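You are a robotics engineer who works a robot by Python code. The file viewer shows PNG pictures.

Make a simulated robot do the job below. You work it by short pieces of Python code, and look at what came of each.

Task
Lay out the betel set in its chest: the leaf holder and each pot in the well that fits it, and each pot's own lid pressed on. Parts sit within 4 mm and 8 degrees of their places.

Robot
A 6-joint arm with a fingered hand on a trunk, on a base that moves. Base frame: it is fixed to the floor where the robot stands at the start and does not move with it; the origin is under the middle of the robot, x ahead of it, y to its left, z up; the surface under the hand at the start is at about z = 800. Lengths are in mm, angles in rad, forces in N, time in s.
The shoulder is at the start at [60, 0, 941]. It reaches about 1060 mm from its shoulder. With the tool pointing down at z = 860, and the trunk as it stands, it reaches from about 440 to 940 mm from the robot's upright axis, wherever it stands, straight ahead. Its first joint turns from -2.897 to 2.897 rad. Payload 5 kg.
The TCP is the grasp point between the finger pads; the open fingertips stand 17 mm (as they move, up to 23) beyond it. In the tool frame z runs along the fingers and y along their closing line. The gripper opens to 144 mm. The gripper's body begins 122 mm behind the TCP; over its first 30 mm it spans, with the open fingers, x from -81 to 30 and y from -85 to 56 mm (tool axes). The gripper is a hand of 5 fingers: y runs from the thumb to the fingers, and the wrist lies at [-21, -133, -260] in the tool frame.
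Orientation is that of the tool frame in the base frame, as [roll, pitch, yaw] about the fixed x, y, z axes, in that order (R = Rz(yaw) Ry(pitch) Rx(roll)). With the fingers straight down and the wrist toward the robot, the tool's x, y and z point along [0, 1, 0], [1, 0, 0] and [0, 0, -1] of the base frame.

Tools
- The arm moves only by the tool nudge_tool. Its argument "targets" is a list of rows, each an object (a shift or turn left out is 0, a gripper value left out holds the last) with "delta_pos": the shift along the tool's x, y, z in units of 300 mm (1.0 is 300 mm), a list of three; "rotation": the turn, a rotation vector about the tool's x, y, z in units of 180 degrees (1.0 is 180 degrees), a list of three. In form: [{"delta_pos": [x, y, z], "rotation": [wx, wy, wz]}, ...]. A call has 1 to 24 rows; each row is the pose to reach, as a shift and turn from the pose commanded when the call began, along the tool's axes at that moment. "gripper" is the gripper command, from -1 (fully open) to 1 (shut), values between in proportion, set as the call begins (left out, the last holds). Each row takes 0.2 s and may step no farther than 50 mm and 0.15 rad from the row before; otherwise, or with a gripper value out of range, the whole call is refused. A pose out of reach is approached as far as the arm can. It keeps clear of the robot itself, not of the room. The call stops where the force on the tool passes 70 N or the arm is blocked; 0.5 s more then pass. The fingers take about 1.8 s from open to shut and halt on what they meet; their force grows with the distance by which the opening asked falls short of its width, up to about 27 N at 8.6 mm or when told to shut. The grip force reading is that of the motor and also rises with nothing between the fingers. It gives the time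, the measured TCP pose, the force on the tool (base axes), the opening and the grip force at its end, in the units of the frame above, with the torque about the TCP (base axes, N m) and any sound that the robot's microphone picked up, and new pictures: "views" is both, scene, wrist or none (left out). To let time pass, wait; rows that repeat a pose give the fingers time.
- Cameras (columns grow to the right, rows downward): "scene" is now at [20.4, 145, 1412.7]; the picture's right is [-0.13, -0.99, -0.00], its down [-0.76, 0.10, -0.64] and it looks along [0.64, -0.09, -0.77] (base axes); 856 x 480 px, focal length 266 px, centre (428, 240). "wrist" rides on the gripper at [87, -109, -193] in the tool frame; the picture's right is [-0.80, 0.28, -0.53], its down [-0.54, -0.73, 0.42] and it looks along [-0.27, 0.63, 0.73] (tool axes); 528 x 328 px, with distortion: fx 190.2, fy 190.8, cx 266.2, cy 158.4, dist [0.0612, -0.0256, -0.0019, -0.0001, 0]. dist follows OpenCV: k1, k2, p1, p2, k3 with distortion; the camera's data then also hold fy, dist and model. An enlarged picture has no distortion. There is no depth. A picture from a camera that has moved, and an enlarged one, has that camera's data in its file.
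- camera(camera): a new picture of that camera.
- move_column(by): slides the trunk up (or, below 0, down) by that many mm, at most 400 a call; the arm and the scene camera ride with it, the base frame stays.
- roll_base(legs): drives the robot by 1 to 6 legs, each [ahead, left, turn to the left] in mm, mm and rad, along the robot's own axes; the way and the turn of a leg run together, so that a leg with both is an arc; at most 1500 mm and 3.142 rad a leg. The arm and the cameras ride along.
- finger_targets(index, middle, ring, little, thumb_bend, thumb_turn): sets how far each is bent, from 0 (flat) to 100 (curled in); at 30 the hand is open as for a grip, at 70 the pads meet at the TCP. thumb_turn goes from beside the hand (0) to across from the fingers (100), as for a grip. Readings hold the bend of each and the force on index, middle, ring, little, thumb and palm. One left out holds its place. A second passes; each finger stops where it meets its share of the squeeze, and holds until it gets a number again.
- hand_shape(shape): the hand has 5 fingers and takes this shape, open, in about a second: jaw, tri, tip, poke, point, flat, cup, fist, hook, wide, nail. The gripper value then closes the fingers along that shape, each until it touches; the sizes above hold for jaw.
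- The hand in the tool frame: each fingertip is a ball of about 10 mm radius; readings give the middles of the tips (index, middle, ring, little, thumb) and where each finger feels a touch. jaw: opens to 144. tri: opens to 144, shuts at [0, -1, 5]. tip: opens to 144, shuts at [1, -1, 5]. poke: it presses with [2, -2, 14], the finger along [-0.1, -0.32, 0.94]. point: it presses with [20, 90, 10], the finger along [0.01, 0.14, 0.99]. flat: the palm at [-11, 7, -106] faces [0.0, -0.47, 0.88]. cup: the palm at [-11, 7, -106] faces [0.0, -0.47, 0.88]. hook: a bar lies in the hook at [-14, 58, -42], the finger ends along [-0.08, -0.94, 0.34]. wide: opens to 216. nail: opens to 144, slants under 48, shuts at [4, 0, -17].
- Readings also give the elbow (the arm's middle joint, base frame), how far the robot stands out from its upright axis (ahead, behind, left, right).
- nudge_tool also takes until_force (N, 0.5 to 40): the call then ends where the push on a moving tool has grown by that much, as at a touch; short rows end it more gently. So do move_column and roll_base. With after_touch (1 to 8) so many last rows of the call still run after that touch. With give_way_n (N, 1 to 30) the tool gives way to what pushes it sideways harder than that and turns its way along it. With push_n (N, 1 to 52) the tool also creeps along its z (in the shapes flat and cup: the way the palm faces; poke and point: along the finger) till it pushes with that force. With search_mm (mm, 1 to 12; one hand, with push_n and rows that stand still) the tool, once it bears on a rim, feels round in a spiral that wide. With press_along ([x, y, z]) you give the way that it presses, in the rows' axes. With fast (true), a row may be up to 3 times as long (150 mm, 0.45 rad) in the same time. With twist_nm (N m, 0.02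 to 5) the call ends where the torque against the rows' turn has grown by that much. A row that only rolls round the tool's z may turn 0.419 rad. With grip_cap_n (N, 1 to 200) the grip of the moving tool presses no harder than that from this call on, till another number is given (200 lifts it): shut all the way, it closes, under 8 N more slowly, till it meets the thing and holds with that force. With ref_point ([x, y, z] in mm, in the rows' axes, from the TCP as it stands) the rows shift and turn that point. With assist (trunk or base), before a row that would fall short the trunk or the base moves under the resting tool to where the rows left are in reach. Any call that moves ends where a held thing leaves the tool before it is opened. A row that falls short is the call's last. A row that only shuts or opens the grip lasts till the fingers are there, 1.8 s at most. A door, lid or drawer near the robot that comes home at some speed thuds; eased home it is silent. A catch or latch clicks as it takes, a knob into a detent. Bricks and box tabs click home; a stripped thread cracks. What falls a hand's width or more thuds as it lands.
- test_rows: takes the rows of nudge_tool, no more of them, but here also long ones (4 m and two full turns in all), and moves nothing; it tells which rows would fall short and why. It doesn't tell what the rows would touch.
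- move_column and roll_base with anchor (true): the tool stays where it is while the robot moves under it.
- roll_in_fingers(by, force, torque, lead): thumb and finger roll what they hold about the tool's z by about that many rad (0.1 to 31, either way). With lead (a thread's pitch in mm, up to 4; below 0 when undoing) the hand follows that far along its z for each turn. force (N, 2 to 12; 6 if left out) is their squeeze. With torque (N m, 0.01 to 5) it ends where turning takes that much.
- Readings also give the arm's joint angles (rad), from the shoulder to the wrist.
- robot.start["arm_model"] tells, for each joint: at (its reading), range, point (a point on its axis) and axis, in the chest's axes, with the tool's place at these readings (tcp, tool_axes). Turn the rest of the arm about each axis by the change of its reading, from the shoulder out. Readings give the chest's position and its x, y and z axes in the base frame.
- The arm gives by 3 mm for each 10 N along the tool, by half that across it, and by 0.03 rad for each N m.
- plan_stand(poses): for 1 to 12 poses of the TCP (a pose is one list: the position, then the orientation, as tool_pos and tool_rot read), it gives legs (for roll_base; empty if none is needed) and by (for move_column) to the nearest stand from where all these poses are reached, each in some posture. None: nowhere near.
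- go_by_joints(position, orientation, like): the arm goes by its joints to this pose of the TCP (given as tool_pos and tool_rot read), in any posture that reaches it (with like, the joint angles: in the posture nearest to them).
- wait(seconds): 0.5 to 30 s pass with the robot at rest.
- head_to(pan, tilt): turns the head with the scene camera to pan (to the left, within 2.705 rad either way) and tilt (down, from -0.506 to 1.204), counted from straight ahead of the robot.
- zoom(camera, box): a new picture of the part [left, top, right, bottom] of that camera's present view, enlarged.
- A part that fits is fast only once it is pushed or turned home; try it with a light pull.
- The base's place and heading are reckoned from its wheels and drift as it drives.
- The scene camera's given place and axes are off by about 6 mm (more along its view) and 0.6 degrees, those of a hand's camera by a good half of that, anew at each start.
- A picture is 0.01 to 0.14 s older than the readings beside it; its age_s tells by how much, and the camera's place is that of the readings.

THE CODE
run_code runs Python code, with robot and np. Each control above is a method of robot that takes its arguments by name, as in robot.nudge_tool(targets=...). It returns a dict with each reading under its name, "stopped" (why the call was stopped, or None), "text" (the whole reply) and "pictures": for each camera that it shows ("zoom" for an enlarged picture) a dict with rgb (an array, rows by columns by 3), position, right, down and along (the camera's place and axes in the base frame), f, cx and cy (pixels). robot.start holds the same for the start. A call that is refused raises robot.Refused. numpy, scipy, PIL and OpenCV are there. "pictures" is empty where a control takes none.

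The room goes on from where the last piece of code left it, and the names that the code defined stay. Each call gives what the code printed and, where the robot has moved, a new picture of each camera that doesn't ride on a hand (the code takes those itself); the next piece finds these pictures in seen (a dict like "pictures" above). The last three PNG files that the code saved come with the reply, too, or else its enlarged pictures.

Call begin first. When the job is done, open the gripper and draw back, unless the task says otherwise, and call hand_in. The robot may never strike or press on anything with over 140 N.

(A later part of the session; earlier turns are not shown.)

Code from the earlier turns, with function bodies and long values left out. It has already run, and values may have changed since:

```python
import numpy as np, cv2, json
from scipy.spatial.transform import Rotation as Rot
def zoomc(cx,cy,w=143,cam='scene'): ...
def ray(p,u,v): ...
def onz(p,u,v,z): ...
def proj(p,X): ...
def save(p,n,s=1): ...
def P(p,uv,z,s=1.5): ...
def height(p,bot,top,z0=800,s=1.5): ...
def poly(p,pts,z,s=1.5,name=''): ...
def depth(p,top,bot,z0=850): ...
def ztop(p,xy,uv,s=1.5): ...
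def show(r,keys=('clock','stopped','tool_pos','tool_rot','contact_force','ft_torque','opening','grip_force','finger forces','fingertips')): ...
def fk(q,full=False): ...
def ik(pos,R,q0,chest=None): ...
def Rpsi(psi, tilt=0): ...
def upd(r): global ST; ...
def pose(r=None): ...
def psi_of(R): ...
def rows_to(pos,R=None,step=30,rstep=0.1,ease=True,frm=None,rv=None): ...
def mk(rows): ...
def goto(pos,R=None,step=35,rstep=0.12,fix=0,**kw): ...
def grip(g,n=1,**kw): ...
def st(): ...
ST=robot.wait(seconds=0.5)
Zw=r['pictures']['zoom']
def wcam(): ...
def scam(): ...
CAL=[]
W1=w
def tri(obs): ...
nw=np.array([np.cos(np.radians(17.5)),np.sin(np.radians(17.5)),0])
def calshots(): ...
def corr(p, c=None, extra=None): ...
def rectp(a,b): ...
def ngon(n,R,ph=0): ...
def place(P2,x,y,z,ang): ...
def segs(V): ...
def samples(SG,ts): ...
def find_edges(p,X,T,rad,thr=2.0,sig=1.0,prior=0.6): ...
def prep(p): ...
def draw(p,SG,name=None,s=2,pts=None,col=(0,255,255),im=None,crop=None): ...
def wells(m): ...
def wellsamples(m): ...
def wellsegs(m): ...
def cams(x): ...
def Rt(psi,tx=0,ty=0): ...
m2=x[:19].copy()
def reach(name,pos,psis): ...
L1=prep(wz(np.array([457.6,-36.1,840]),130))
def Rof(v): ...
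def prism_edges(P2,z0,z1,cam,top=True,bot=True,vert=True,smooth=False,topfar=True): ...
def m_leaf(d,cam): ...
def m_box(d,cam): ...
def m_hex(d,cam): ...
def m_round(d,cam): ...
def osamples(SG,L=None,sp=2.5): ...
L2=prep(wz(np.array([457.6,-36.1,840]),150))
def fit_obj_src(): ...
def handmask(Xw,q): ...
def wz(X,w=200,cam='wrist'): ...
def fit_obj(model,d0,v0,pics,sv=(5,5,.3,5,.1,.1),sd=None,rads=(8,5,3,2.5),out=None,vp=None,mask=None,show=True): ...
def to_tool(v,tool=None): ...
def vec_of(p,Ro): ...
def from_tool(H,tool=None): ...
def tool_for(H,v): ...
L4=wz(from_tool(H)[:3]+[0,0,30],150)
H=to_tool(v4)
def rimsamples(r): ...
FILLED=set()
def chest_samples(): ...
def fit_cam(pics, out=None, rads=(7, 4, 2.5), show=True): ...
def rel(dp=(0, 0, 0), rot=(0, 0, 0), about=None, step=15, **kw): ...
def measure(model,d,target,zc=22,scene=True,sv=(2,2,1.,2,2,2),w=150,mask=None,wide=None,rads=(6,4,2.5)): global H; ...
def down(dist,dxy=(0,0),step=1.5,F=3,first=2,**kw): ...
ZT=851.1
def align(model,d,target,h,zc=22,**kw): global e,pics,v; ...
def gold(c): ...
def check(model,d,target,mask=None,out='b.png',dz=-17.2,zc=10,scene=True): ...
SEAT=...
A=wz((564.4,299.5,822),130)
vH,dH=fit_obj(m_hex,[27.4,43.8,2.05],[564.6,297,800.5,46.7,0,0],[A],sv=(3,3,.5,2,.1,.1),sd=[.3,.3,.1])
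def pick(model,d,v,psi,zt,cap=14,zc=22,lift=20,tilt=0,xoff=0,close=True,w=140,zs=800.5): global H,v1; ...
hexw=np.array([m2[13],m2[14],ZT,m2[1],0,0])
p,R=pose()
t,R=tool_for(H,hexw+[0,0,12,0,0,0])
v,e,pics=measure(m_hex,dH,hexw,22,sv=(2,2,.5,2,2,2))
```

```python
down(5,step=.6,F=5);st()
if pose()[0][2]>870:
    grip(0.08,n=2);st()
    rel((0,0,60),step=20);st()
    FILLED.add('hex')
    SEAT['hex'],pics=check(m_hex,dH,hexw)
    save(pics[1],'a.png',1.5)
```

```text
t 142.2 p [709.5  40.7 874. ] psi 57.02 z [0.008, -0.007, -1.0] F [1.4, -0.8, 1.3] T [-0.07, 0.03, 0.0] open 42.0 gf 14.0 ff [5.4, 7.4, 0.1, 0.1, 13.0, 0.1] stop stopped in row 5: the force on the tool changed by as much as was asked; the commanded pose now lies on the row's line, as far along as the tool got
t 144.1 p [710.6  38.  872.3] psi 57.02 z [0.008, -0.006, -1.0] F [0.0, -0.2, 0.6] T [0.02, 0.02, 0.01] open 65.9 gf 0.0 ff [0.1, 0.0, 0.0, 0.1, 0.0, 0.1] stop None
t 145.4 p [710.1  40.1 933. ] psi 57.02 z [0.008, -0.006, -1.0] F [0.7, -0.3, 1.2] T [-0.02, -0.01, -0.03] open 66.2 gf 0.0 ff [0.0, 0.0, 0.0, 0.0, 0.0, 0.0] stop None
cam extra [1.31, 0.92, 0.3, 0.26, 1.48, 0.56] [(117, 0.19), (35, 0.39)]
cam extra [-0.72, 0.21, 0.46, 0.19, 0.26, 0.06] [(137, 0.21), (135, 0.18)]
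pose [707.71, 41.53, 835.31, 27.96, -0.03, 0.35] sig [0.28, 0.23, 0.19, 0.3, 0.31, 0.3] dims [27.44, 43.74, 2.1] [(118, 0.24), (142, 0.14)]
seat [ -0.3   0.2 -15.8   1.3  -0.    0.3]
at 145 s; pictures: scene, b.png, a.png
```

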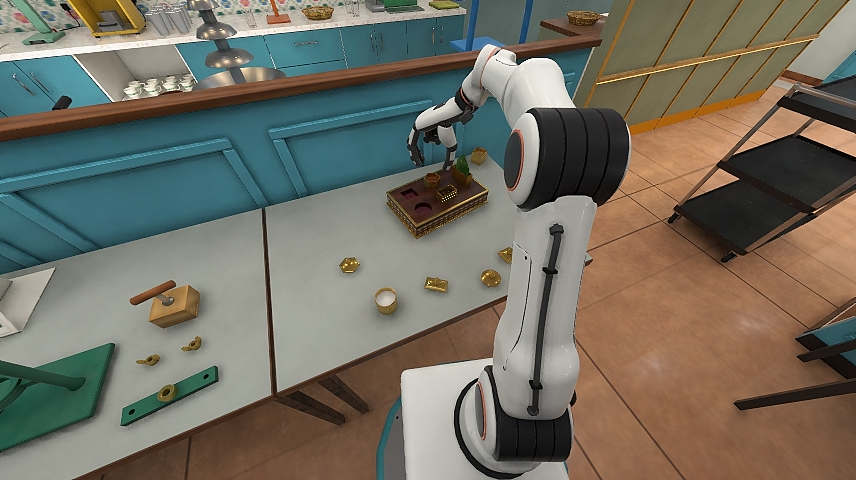

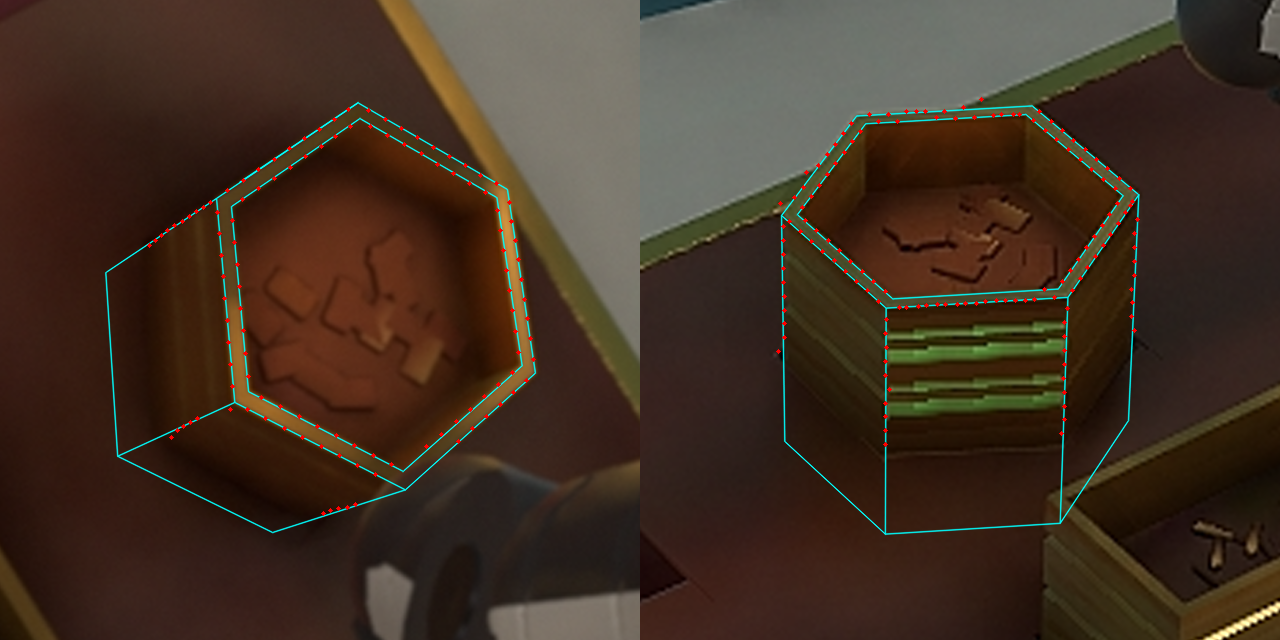

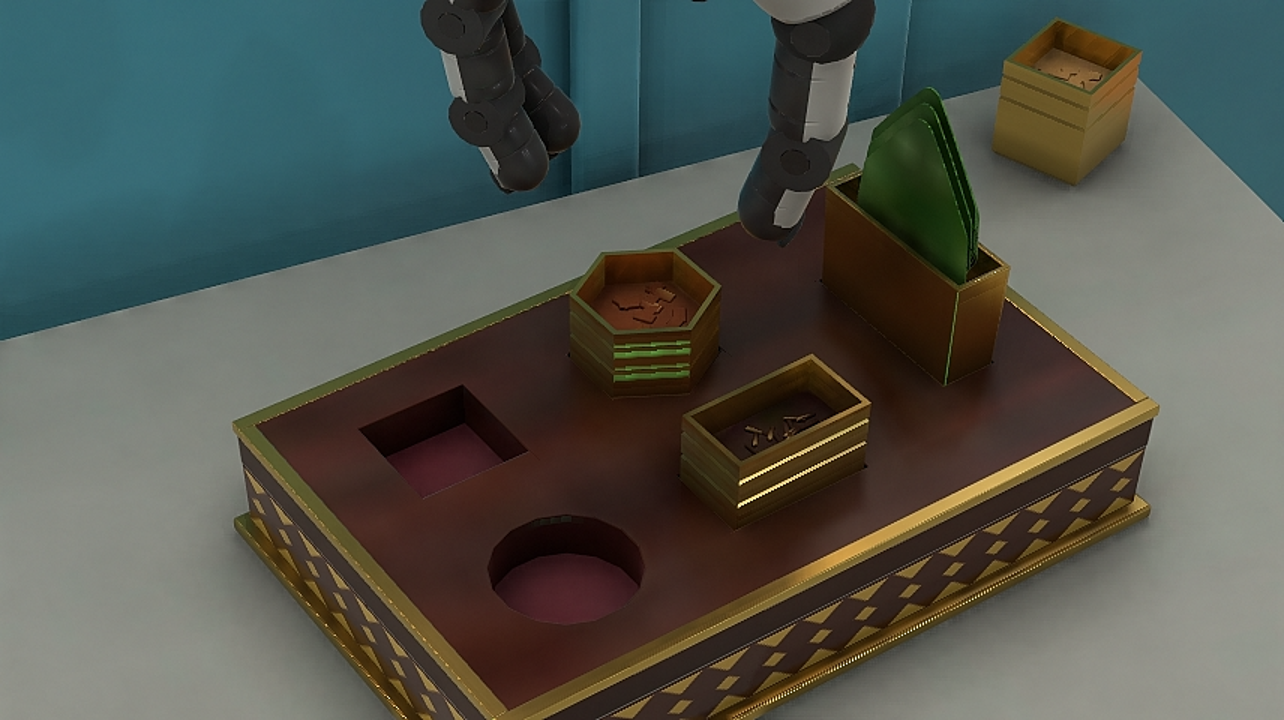

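```python
p,R=pose();goto((p[0],p[1],1000),R)
goto((740,-190,1000),Rpsi(-10),gripper=0.03)
goto((790,-215,900),Rpsi(-44));st();print(ST['joint angles'],ST['chest position'])
Wa=wcam();save(Wa,'a.png',2)
A=wz((887.4,-167.6,822),130)
vS,dS=fit_obj(m_box,[42.4,42.4,43.8,2.1],[887.4,-167.6,800.5,46,0,0],[A],sv=(5,5,.3,3,.1,.1),sd=[.3,.3,.2,.1],out='b.png',rads=(12,8,5,3,2.5))
```

```text
t 152.5 p [ 790.3 -214.4  897.8] psi -44.22 z [0.002, 0.005, -1.0] F [0.7, 0.2, -0.7] T [-0.01, -0.02, -0.01] open 69.2 gf 0.0 ff [0.0, 0.0, 0.1, 0.0, 0.1, 0.0] stop None
[0.22, 0.572, 0.0, 1.23, -0.695, 0.953, 0.52] [1.0, -0.3, 941.2]
pose [887.33, -165.42, 800.41, 45.01, -0.02, -0.03] sig [0.17, 0.14, 0.29, 0.21, 0.09, 0.09] dims [42.32, 42.25, 43.67, 2.05] [(156, 0.21)]
at 152 s; pictures: scene, a.png, b.png
```

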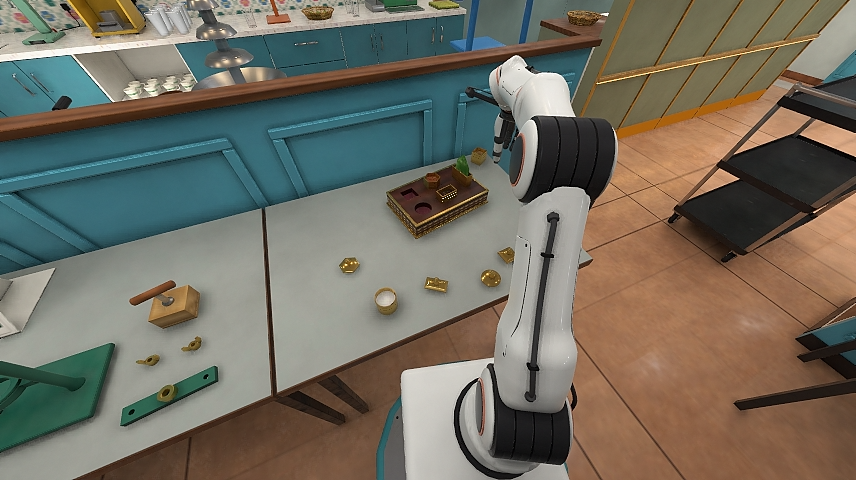

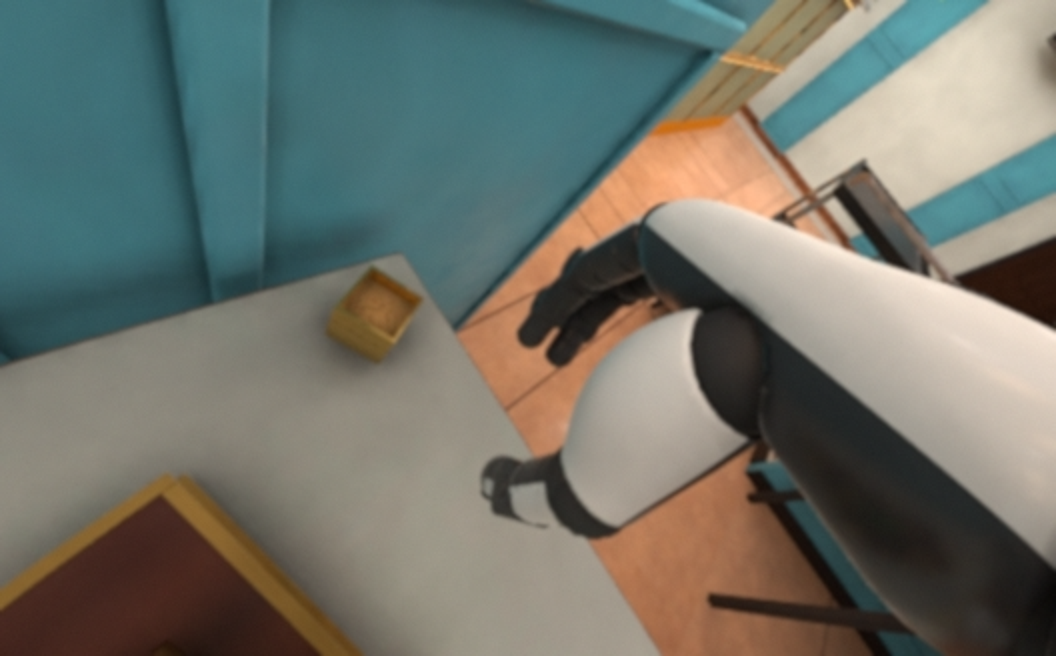

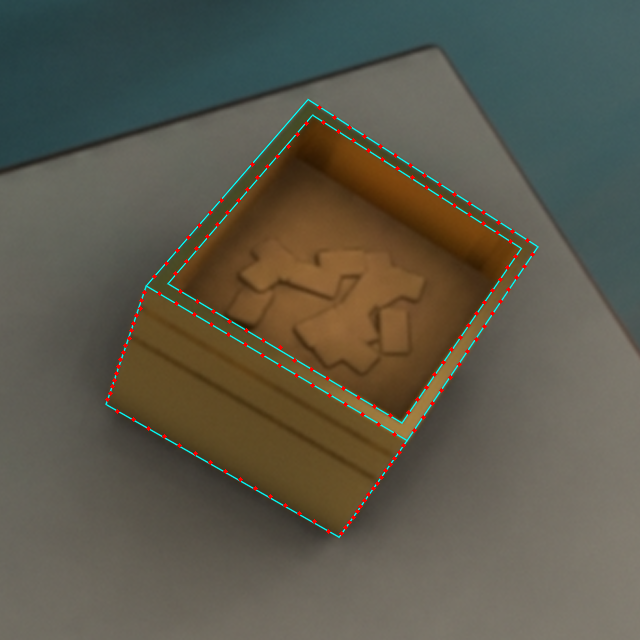

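```python
Wc=corr(Wa);Zc=corr(prep(Zw))
for uv in [(402,254),(0,368),(660,655)]:
    X=onz(Wc,uv[0]/2,uv[1]/2,800.5);print('table',X,round(X@nw,1))
X,er=tri([(Wc,747/2,26/2),(Zc,860/1.5,213/1.5)]);print('mould',X,er,X@nw)
X,er=tri([(corr(W1),632/2,85/2),(Zc,400/1.5,296/1.5)]);print('mould',X,er,X@nw)
X,er=tri([(corr(W1),970/2,245/2),(Zc,968/1.5,80/1.5)]);print('rail',X,er,X@nw)
# vertical moulding: its right front edge as a vertical line seen from two places
def vline(obs):
    A=[];b=[]
    for p,u,v in obs:
        o,d=ray(p,u,v);n=np.array([-d[1],d[0]]);n/=np.linalg.norm(n);A.append(n);b.append(n@o[:2])
    return np.linalg.lstsq(np.array(A),np.array(b),rcond=None)[0]
X=vline([(Wc,267/2,100/2),(Zc,413/1.5,450/1.5)]);print('vert moulding',X,X@nw[:2])
print('pot n',vS[:3]@nw)
p0,R0=pose()
for pos in [(887.3,-165.4,880),(887.3,-165.4,838.5)]:
    print(robot.test_rows(targets=mk([(R0.T@(np.array(pos)-p0),Rot.from_matrix(R0.T@Rpsi(-45)).as_rotvec())]))['text'][:200])
    q2,er=ik(np.array(pos),Rpsi(-45),ST['joint angles']);print(np.round(q2,2).tolist(),fk(q2,True)[2][[3,5,6]]+ST['chest position'])
```

```text
table [ 952.8 -209.   800.5] 845.8
table [892.7   4.8 800.5] 852.8
table [ 580.8 -315.   800.5] 459.2
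mould [1082.4 -564.3 1028.4] [0.9 0.9] 862.5675946605522
mould [ 968.3  -89.8 1021.7] [0.1 0.1] 896.4781314630001
rail [1096.9 -629.4 1128.5] [1.2 1.2] 856.8577416051951
vert moulding [ 938.2 -107.7] 862.3897499201855
pot n 796.5180806148506
every row is in reach
fingertips at the last pose, as now bent (base frame): [[927.0, -190.0, 876.0], [910.0, -207.0, 876.0], [854.0, -185.0, 960.0], [843.0, -194.0, 969.0], [854.0, -134.0, 877.0]]
[0.12, 0.95, 0.0, 0.65, -0.78, 1.23, 0.45] [[ 369.6  -37.3 1114.2]
 [ 778.   -86.2 1140.2]
 [ 807.8 -116.  1084.3]]
every row is in reach
fingertips at the last pose, as now bent (base frame): [[927.0, -190.0, 835.0], [910.0, -208.0, 835.0], [854.0, -185.0, 919.0], [843.0, -195.0, 928.0], [854.0, -134.0, 836.0]]
[0.12, 0.95, 0.0, 0.76, -0.78, 1.12, 0.54] [[ 369.1  -37.2 1115.1]
 [ 778.   -86.2 1098.8]
 [ 807.8 -116.  1042.8]]
at 152 s; pictures: scene
```

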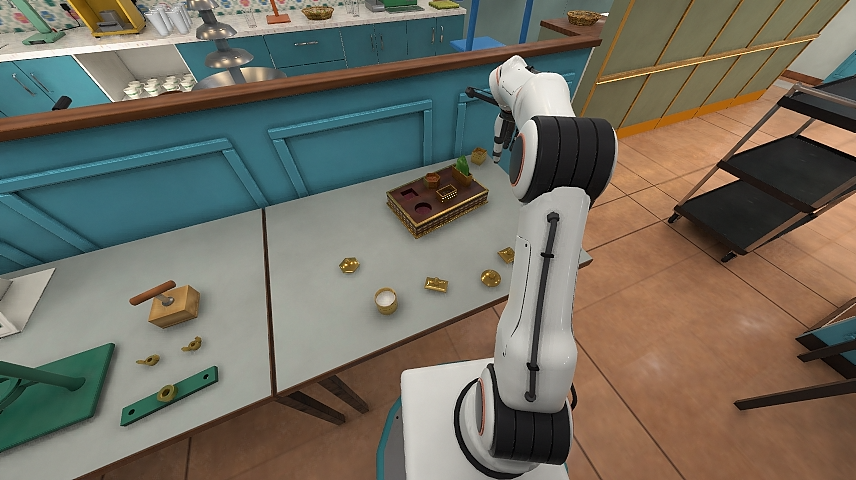

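```python
nw=np.array([np.cos(np.radians(15.7)),np.sin(np.radians(15.7)),0])
r=goto((868,-172,878),Rpsi(-45),step=20,gripper=0.12);st()
r=goto((887.3,-165.4,872),Rpsi(-45),step=8,until_force=3);st()
save(wcam(),'b.png',2)
A=wz(vS[:3]+[0,0,22],140);vS,_=fit_obj(m_box,dS,vS,[A],sv=(3,3,.3,2,.1,.1),out='a.png')
```

```text
t 154.3 p [ 867.8 -172.8  878.2] psi -44.79 z [0.0, -0.006, -1.0] F [-0.5, -1.0, -0.7] T [-0.01, 0.04, 0.0] open 62.8 gf 0.0 ff [0.0, 0.0, 0.1, 0.0, 0.0, 0.0] stop None
t 155.8 p [ 886.7 -164.4  872.5] psi -45.19 z [-0.003, 0.004, -1.0] F [-0.5, -0.1, 0.4] T [-0.02, 0.0, 0.01] open 62.8 gf 0.0 ff [0.0, 0.0, 0.0, 0.0, 0.0, 0.0] stop None
pose [884.51, -165.33, 800.47, 44.9, -0.06, -0.04] sig [0.09, 0.18, 0.27, 0.21, 0.09, 0.09] dims [42.32, 42.25, 43.67, 2.05] [(135, 0.26)]
at 156 s; pictures: scene, b.png, a.png
```

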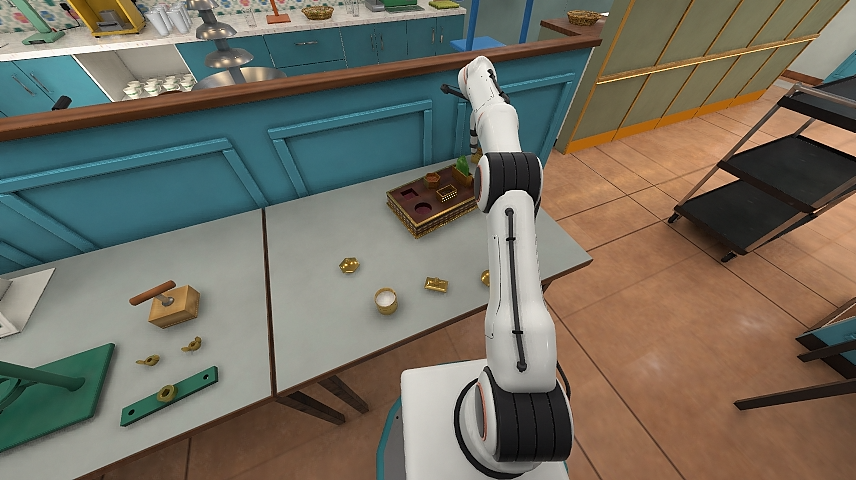

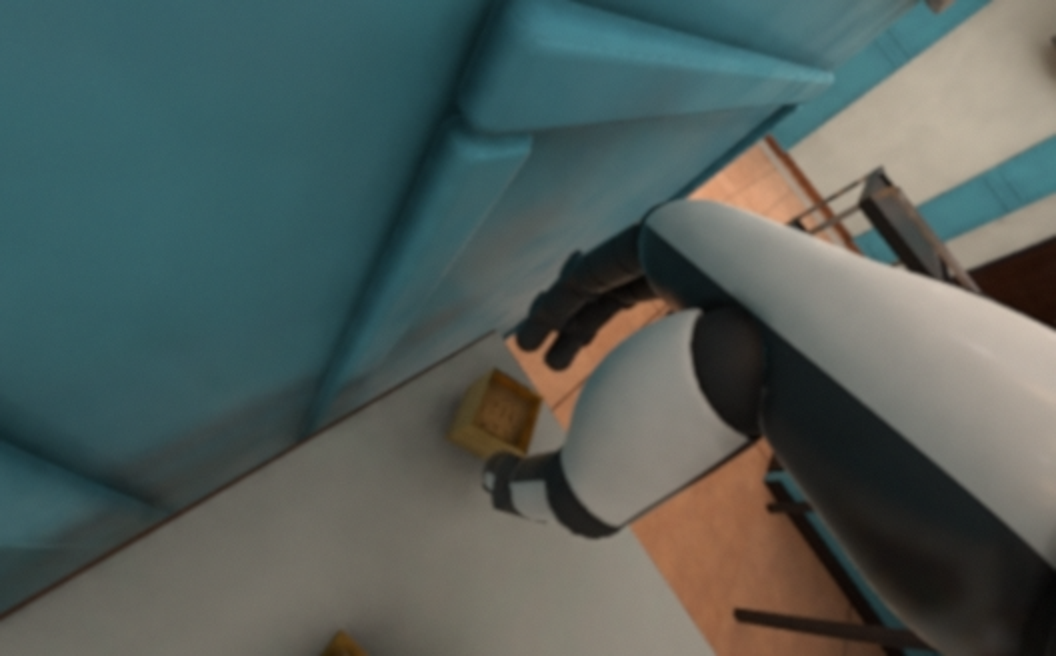

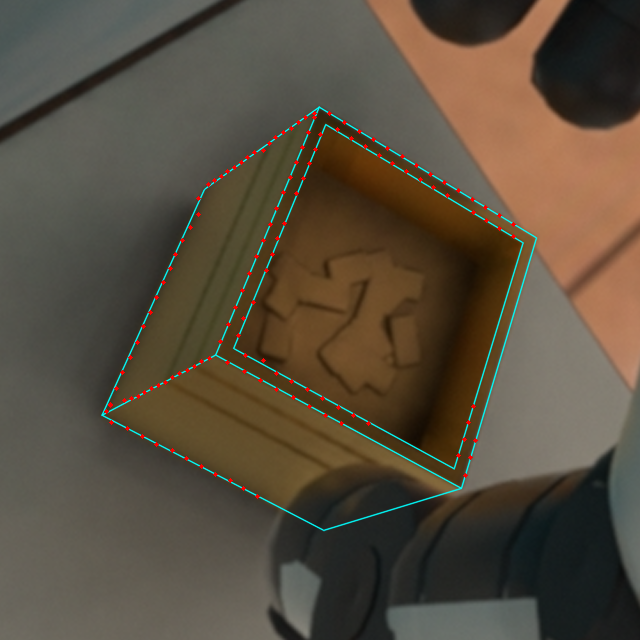

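```python
Wb=corr(wcam());X,er=tri([(Wb,535/2,15/2),(Zc,400/1.5,298/1.5)]);print(X,er,X@nw,'cam',Wb['position'],Wb['position']@nw)
pick(m_box,dS,vS,vS[3]-90,838.5,zs=801.5)
```

```text
[ 941.4  -83.3 1030.4] [0.6 0.6] 883.7201666030666 cam [ 871.2  -27.4 1060.2] 831.3325364510204
pose [886.15, -166.57, 801.5, 44.79, -0.01, 0.0] sig [0.08, 0.14, 0.19, 0.19, 0.09, 0.09] dims [42.32, 42.25, 43.67, 2.05] [(139, 0.15)]
offset [  0.9   0.2 -11.7]
pose [884.46, -166.2, 801.52, 44.86, 0.01, 0.01] sig [0.09, 0.16, 0.19, 0.21, 0.09, 0.09] dims [42.32, 42.25, 43.67, 2.05] [(118, 0.21)]
offset [-1.8  0.2  1.6]
pose [885.09, -168.04, 801.65, 45.11, 0.0, -0.02] sig [0.1, 0.17, 0.19, 0.21, 0.09, 0.09] dims [42.32, 42.25, 43.67, 2.05] [(123, 0.37)]
offset [ 1.3 -2.1 -0.4]
t 158.9 p [ 883.7 -165.9  838.9] psi -45.19 z [-0.003, -0.007, -1.0] F [-0.2, 0.4, 0.0] T [-0.01, -0.02, 0.0] open 62.8 gf 0.0 ff [0.0, 0.1, 0.0, 0.0, 0.0, 0.0] stop None
t 161.2 p [ 883.7 -166.   838.6] psi -45.19 z [-0.004, -0.006, -1.0] F [0.3, 0.2, 0.7] T [0.03, 0.01, 0.02] open 38.2 gf 4.5 ff [2.2, 1.0, 0.0, 0.1, 2.9, 0.0] stop None
t 162.1 p [ 884.7 -166.2  839.1] psi -45.19 z [-0.003, -0.007, -1.0] F [0.1, -0.6, 0.4] T [0.0, -0.04, -0.03] open 37.6 gf 14.0 ff [7.1, 4.7, 0.0, 0.0, 11.8, 0.0] stop None
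[[12.7, 27.2, 5.8], [-11.6, 27.5, 5.0], [-36.1, -7.0, -91.4], [-52.8, -8.4, -99.0], [-0.3, -30.9, 3.8]]
t 163.4 p [ 883.4 -166.4  858.1] psi -45.19 z [-0.003, -0.007, -1.0] F [-0.1, -0.4, -1.1] T [0.0, 0.02, 0.0] open 37.2 gf 13.6 ff [6.8, 4.8, 0.0, 0.1, 11.7, 0.0] stop None
pose [884.23, -163.77, 820.61, 45.77, 3.43, 1.04] sig [0.23, 0.42, 0.29, 0.29, 0.44, 0.31] dims [42.32, 42.25, 43.67, 2.05] [(83, 0.61)]
H [ 2.7 -1.4 37.5]
at 163 s; pictures: scene, a.png
```

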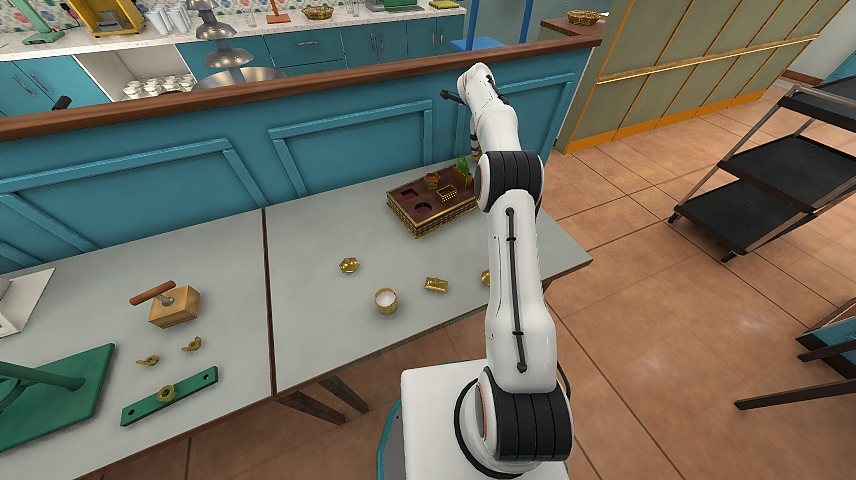

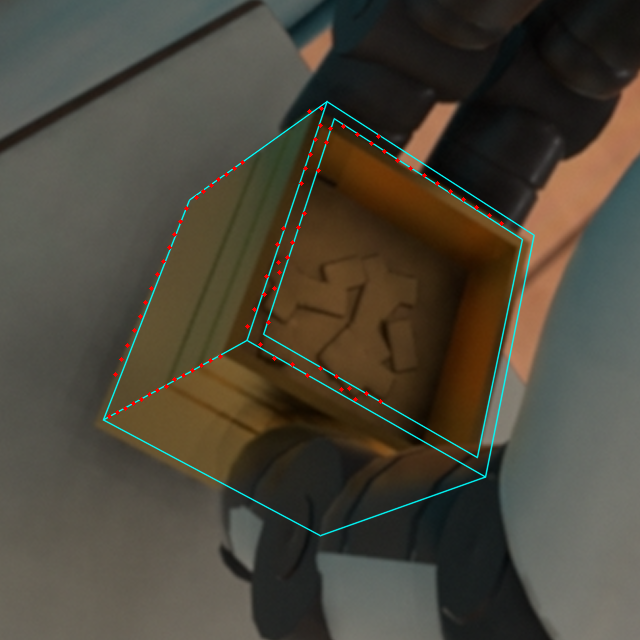

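```python
p,R=pose()
goto((840,-178,890),R,step=20);goto((780,-180,1000),R,step=25);st()
def score(model,d,v,p):
    q=corr(p,extra=p.get('extra'));R=Rof(v);cam=R.T@(q['position']-v[:3]);X,T,N=osamples(model(d,cam));Xw=X@R.T+v[:3]
    e_,n,ok,prof=find_edges(q,Xw,T@R.T,2.5,thr=1.5,sig=.8);ok&=handmask(Xw,q)
    dd=((proj(q,Xw)-e_)*n).sum(1);g=np.linalg.norm(prof[:,-1]-prof[:,0],axis=-1)
    return float((ok*np.exp(-dd**2/.8)*np.sqrt(np.minimum(g,40)/40)).sum())
def multi(model,d,v0,pics,sv,r=2.5,out=None,mask=None,dyaw=(0,)):
    best=[]
    for dx,dy in [(0,0),(r,0),(-r,0),(0,r),(0,-r),(r,r),(-r,r),(r,-r),(-r,-r)]:
      for dw in dyaw:
        v_,_=fit_obj(model,d,np.array(v0)+[dx,dy,0,dw,0,0],pics,sv=sv,vp=v0,show=False,mask=mask,rads=(8,5,3))
        best.append((sum(score(model,d,v_,p) for p in pics),v_))
    best.sort(key=lambda a:-a[0]);print([round(b[0]) for b in best])
    return fit_obj(model,d,best[0][1],pics,sv=sv,vp=v0,out=out,mask=mask,rads=(3,2.5))[0]
H0=(np.array([0,-1.7,37.3]),H[1]);v0=from_tool(H0);v0[4:]=0
A=wz(v0[:3]+[0,0,22],140)
v=multi(m_box,dS,v0,[A],(3,3,.5,3,3,3),out='a.png');H=to_tool(v);print(H[0])
```

```text
t 166.5 p [ 780.4 -180.7 1000.8] psi -45.19 z [-0.0, -0.007, -1.0] F [0.0, 0.6, -1.9] T [-0.01, 0.02, 0.0] open 35.5 gf 12.8 ff [7.3, 5.2, 0.1, 0.0, 12.3, 0.1] stop None
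[85, 57, 53, 50, 41, 38, 31, 30, 19]
pose [778.15, -176.54, 962.77, 44.56, -0.77, 0.33] sig [0.18, 0.35, 0.41, 0.22, 0.26, 0.23] dims [42.32, 42.25, 43.67, 2.05] [(115, 0.23)]
[ 1.5 -4.7 38. ]
at 167 s; pictures: scene, a.png
```

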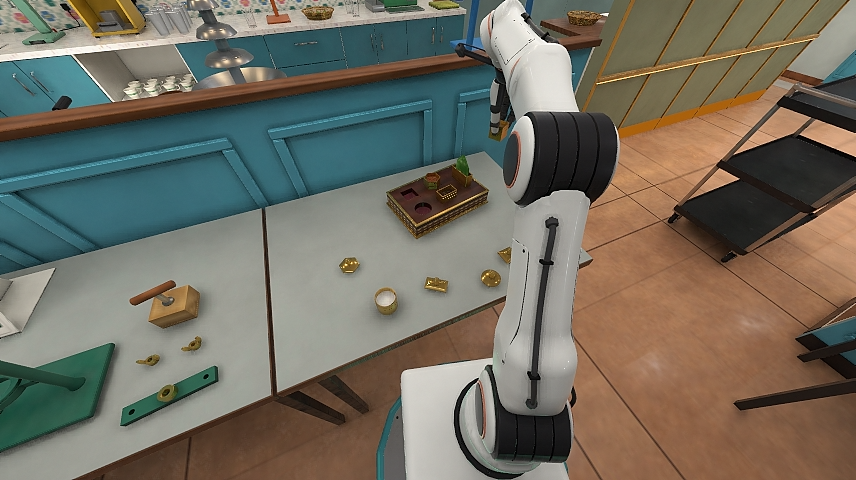

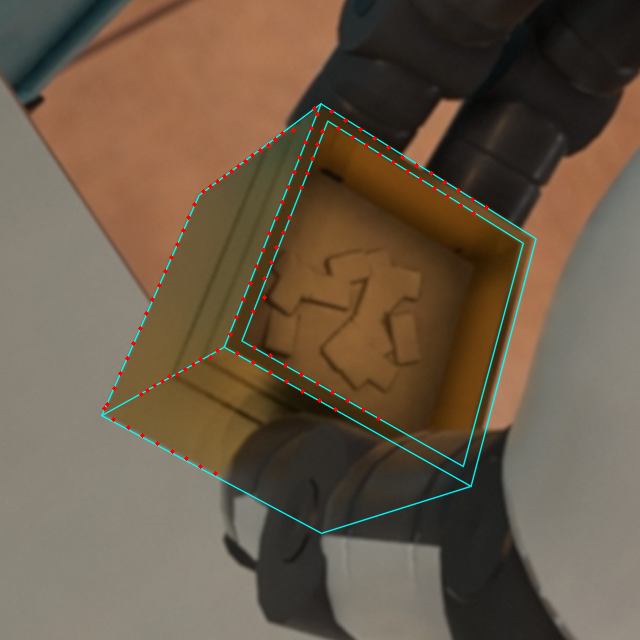

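```python
sqw=np.array([m2[2],m2[3],ZT,m2[1]+90,0,0])
t,R=tool_for(H,sqw+[0,0,120,0,0,0]);print(t,psi_of(R))
goto(t,R,step=30,rstep=.1);st()
t,R=tool_for(H,sqw+[0,0,12,0,0,0]);goto(t,R,step=15,until_force=3);st();print(ST['fingertips'])
v,e,pics=measure(m_box,dS,sqw,22,sv=(3,3,.7,2,2,2),rads=(9,6,4,2.5))
save(pics[1],'a.png',1.5)
```

```text
[ 674.3  119.  1009.1] 26.944743300241786
t 171.1 p [ 672.9  119.1 1011.3] psi 26.83 z [-0.009, 0.01, -1.0] F [-0.2, 0.6, -0.6] T [0.0, -0.01, 0.0] open 35.3 gf 13.9 ff [7.0, 5.2, 0.0, 0.0, 12.4, 0.1] stop None
t 176.1 p [672.7 119.8 900.6] psi 27.40 z [-0.003, 0.01, -1.0] F [-0.3, 0.3, -1.0] T [0.02, 0.02, 0.0] open 36.9 gf 14.2 ff [8.0, 5.2, 0.0, 0.0, 13.2, 0.1] stop None
[[11.5, 27.0, 6.3], [-12.7, 26.8, 5.4], [-36.5, -7.5, -93.2], [-52.5, -7.7, -100.0], [1.2, -31.0, 4.1]]
cam extra [1.13, 0.8, -0.8, 0.05, 1.17, -0.49] [(96, 0.28), (44, 0.16)]
cam extra [-1.23, 0.67, 0.93, 0.39, 0.18, -0.32] [(131, 0.2), (124, 0.21)]
pose [670.59, 122.0, 863.94, 116.72, 0.24, 0.48] sig [0.24, 0.1, 0.24, 0.18, 0.17, 0.2] dims [42.32, 42.25, 43.67, 2.05] [(128, 0.23), (147, 0.34)]
ERR [1.38, 3.48, 12.84, 0.02, 0.24, 0.48] H [1.5, -1.49, 36.19]
at 176 s; pictures: scene, b.png, a.png
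```

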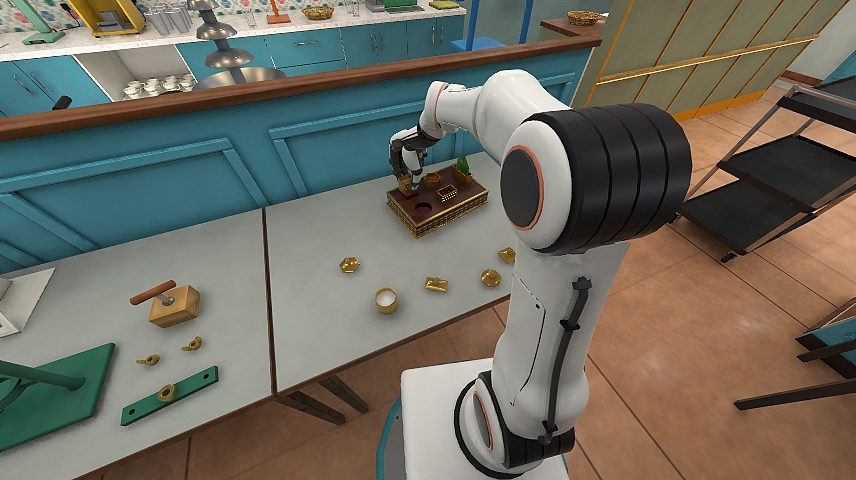

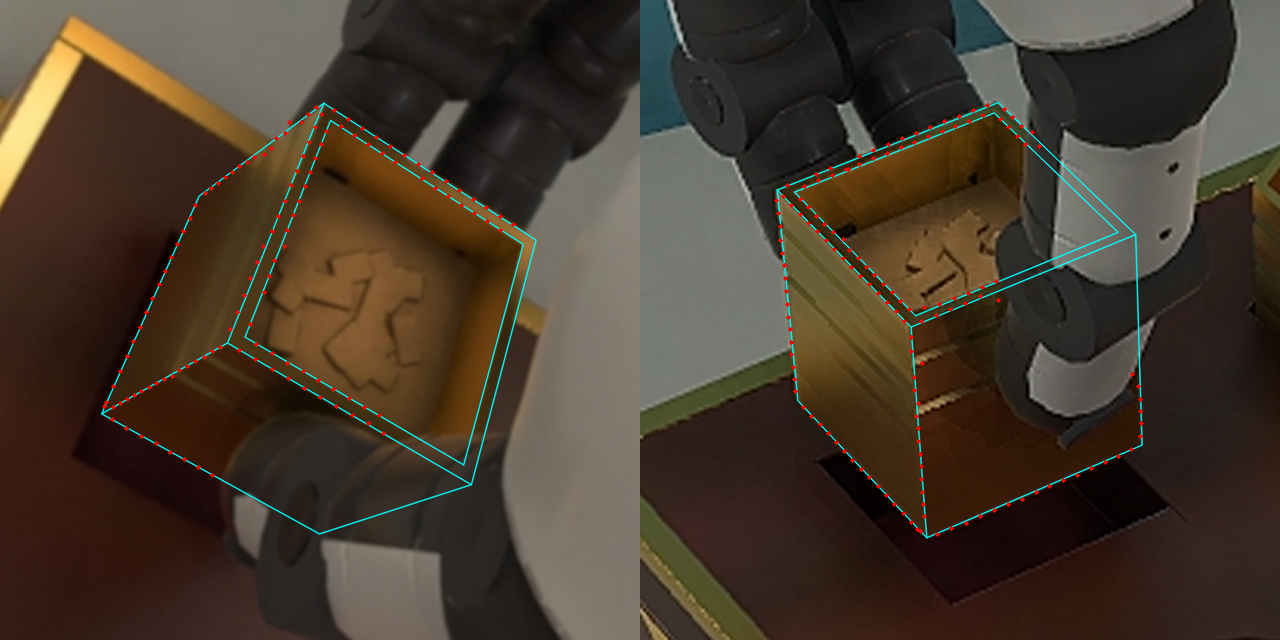

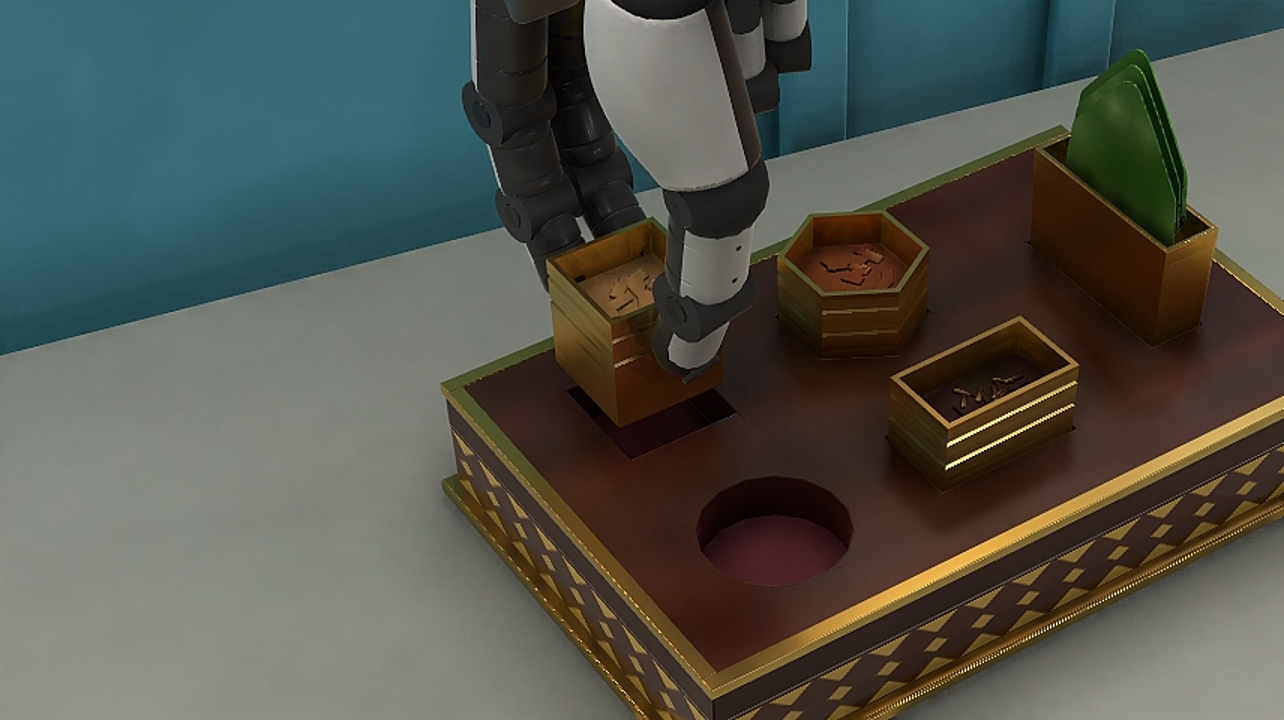

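```python
for p_ in [CAL[3],CAL[9],CAL[15],CAL[18],CAL[21],L1,L2,L4,A,pics[0]]:
    t,R=p_['tool'];print(R.T@(p_['position']-t),np.round(R.T@p_['along'],4).tolist(),end=' | ')
print()
align(m_box,dS,sqw,4,sv=(2,2,.7,2,2,2))
if np.hypot(e[0],e[1])>0.9: align(m_box,dS,sqw,3,sv=(2,2,.7,2,2,2))
if np.hypot(e[0],e[1])<1.1:
    down(25,(-e[0]*.8,-e[1]*.8));st();print(from_tool(H)-sqw)
```

```text
[  87.  -110.9 -192.2] [-0.2687, 0.6271, 0.7311] | [  87.8 -109.3 -192.7] [-0.2675, 0.6263, 0.7322] | [  87.8 -109.7 -194.8] [-0.2679, 0.6267, 0.7318] | [  86.7 -108.2 -190.9] [-0.2687, 0.6274, 0.7309] | [  88.  -110.7 -192.5] [-0.2677, 0.6273, 0.7314] | [  85.3 -109.2 -191.8] [-0.2667, 0.6251, 0.7335] | [  86.3 -110.1 -192.9] [-0.2668, 0.628, 0.7311] | [  86.7 -109.4 -193.2] [-0.2667, 0.6266, 0.7323] | [  86.4 -110.7 -190.7] [-0.2667, 0.6244, 0.7342] | [  87.2 -109.  -192.9] [-0.268, 0.627, 0.7315] | 
t 177.2 p [672.  115.  890.6] psi 27.40 z [0.006, 0.007, -1.0] F [0.7, 0.1, -1.1] T [0.0, 0.0, 0.01] open 36.9 gf 14.0 ff [8.1, 5.2, 0.1, 0.0, 13.1, 0.0] stop None
cam extra [3.69, 2.34, -0.03, 0.34, 1.21, -1.04] [(97, 0.38), (41, 0.11)]
cam extra [-0.7, 0.55, 1.26, 0.39, 0.23, -0.25] [(125, 0.17), (118, 0.19)]
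pose [669.14, 117.97, 853.94, 116.71, 0.34, 0.1] sig [0.24, 0.11, 0.25, 0.19, 0.17, 0.2] dims [42.32, 42.25, 43.67, 2.05] [(128, 0.2), (147, 0.45)]
ERR [-0.07, -0.55, 2.84, 0.02, 0.34, 0.1] H [2.78, -2.32, 35.62]
t 180.9 p [672.2 116.8 872.6] psi 27.40 z [0.004, 0.006, -1.0] F [0.5, 0.0, -1.6] T [-0.02, 0.04, -0.01] open 37.0 gf 14.3 ff [8.0, 5.5, 0.0, 0.0, 13.3, 0.0] stop stopped in row 16: the force on the tool changed by as much as was asked; the commanded pose now lies on the row's line, as far along as the tool got
[ -0.2  -0.1 -14.1   0.    0.1   0.1]
at 181 s; pictures: scene, b.png
```

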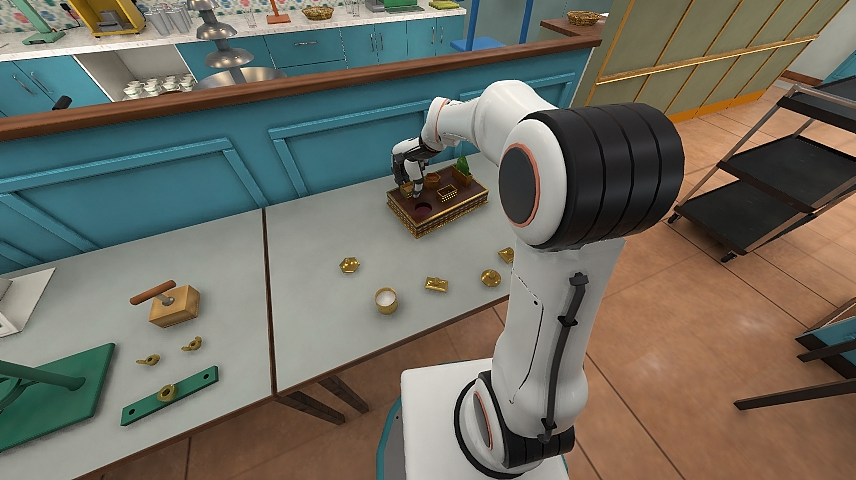

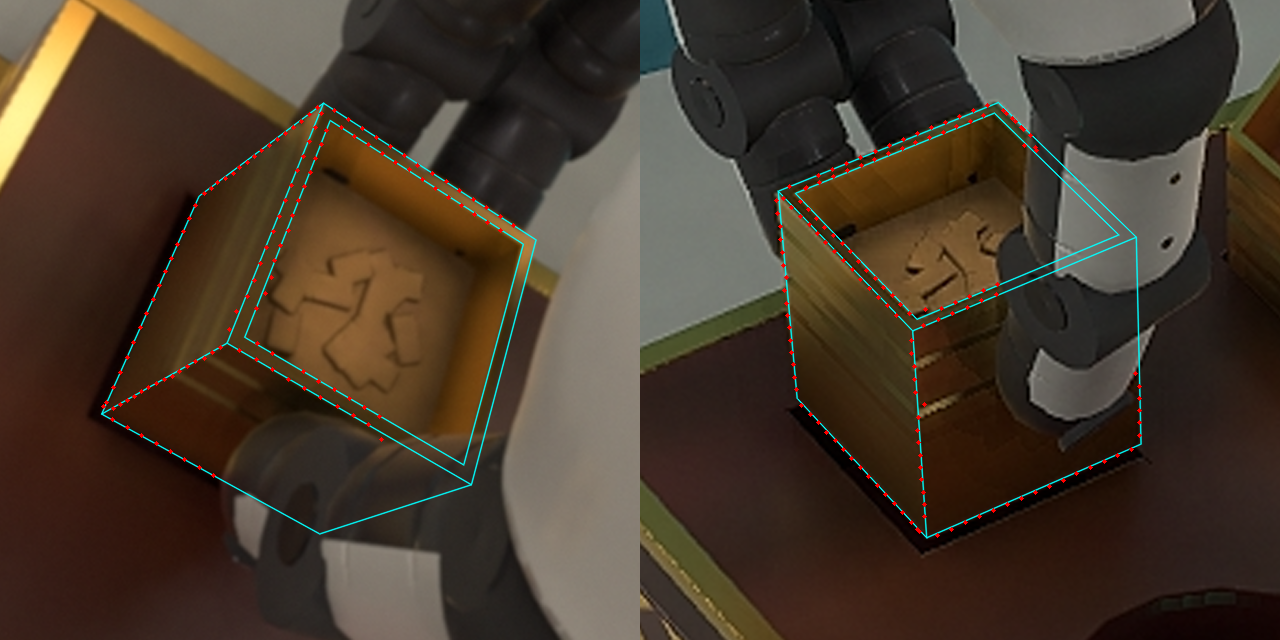

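```python
down(5,step=.6,F=5);st()
if pose()[0][2]>868:
    grip(0.15,n=2);st()
    rel((0,0,60),step=20);st()
    FILLED.add('sq')
    SEAT['sq'],pics=check(m_box,dS,sqw)
# mean mount of the wrist camera, to read the tool's pose off the pictures
Ms=[];Ps=[]
for p_ in CAL[3::3]+[L1,L2,L4,A,Wa,W1]:
    t,R=p_['tool'];Ps.append(R.T@(p_['position']-t));Ms.append(R.T@np.stack([p_['right'],p_['down'],p_['along']],1))
MP=np.mean(Ps,0);MR=Rot.from_matrix(np.array(Ms)).mean().as_matrix();print(np.round(MP,2).tolist(),np.std(Ps,0))
```

```text
t 182.5 p [672.4 116.6 872.4] psi 27.40 z [0.004, 0.006, -1.0] F [0.4, 0.1, 0.6] T [-0.04, -0.01, -0.01] open 37.6 gf 14.2 ff [8.1, 5.6, 0.1, 0.0, 13.4, 0.0] stop stopped in row 6: the force on the tool changed by as much as was asked; the commanded pose now lies on the row's line, as far along as the tool got
t 184.4 p [672.5 116.5 872.2] psi 27.40 z [0.006, 0.008, -1.0] F [0.4, -0.2, 0.2] T [0.0, -0.01, 0.02] open 61.5 gf 0.1 ff [0.0, 0.0, 0.0, 0.1, 0.0, 0.0] stop None
t 185.8 p [672.1 116.  932.6] psi 27.40 z [0.006, 0.007, -1.0] F [0.9, 0.9, 0.1] T [0.01, -0.02, 0.01] open 61.6 gf 0.1 ff [0.1, 0.0, 0.0, 0.0, 0.1, 0.1] stop None
cam extra [-2.28, -0.11, -2.2, -0.15, 1.48, -0.08] [(83, 0.29), (36, 0.22)]
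cam extra [-0.73, 0.61, 0.75, 0.28, 0.27, -0.14] [(110, 0.11), (105, 0.15)]
pose [669.99, 118.35, 835.52, 117.84, -0.0, -0.18] sig [0.31, 0.22, 0.24, 0.22, 0.29, 0.31] dims [42.32, 42.25, 43.67, 2.05] [(121, 0.22), (144, 0.14)]
seat [  0.8  -0.2 -15.6   1.1  -0.   -0.2]
[87.09, -109.66, -192.49] [0.8 0.9 1. ]
at 186 s; pictures: scene, b.png
```

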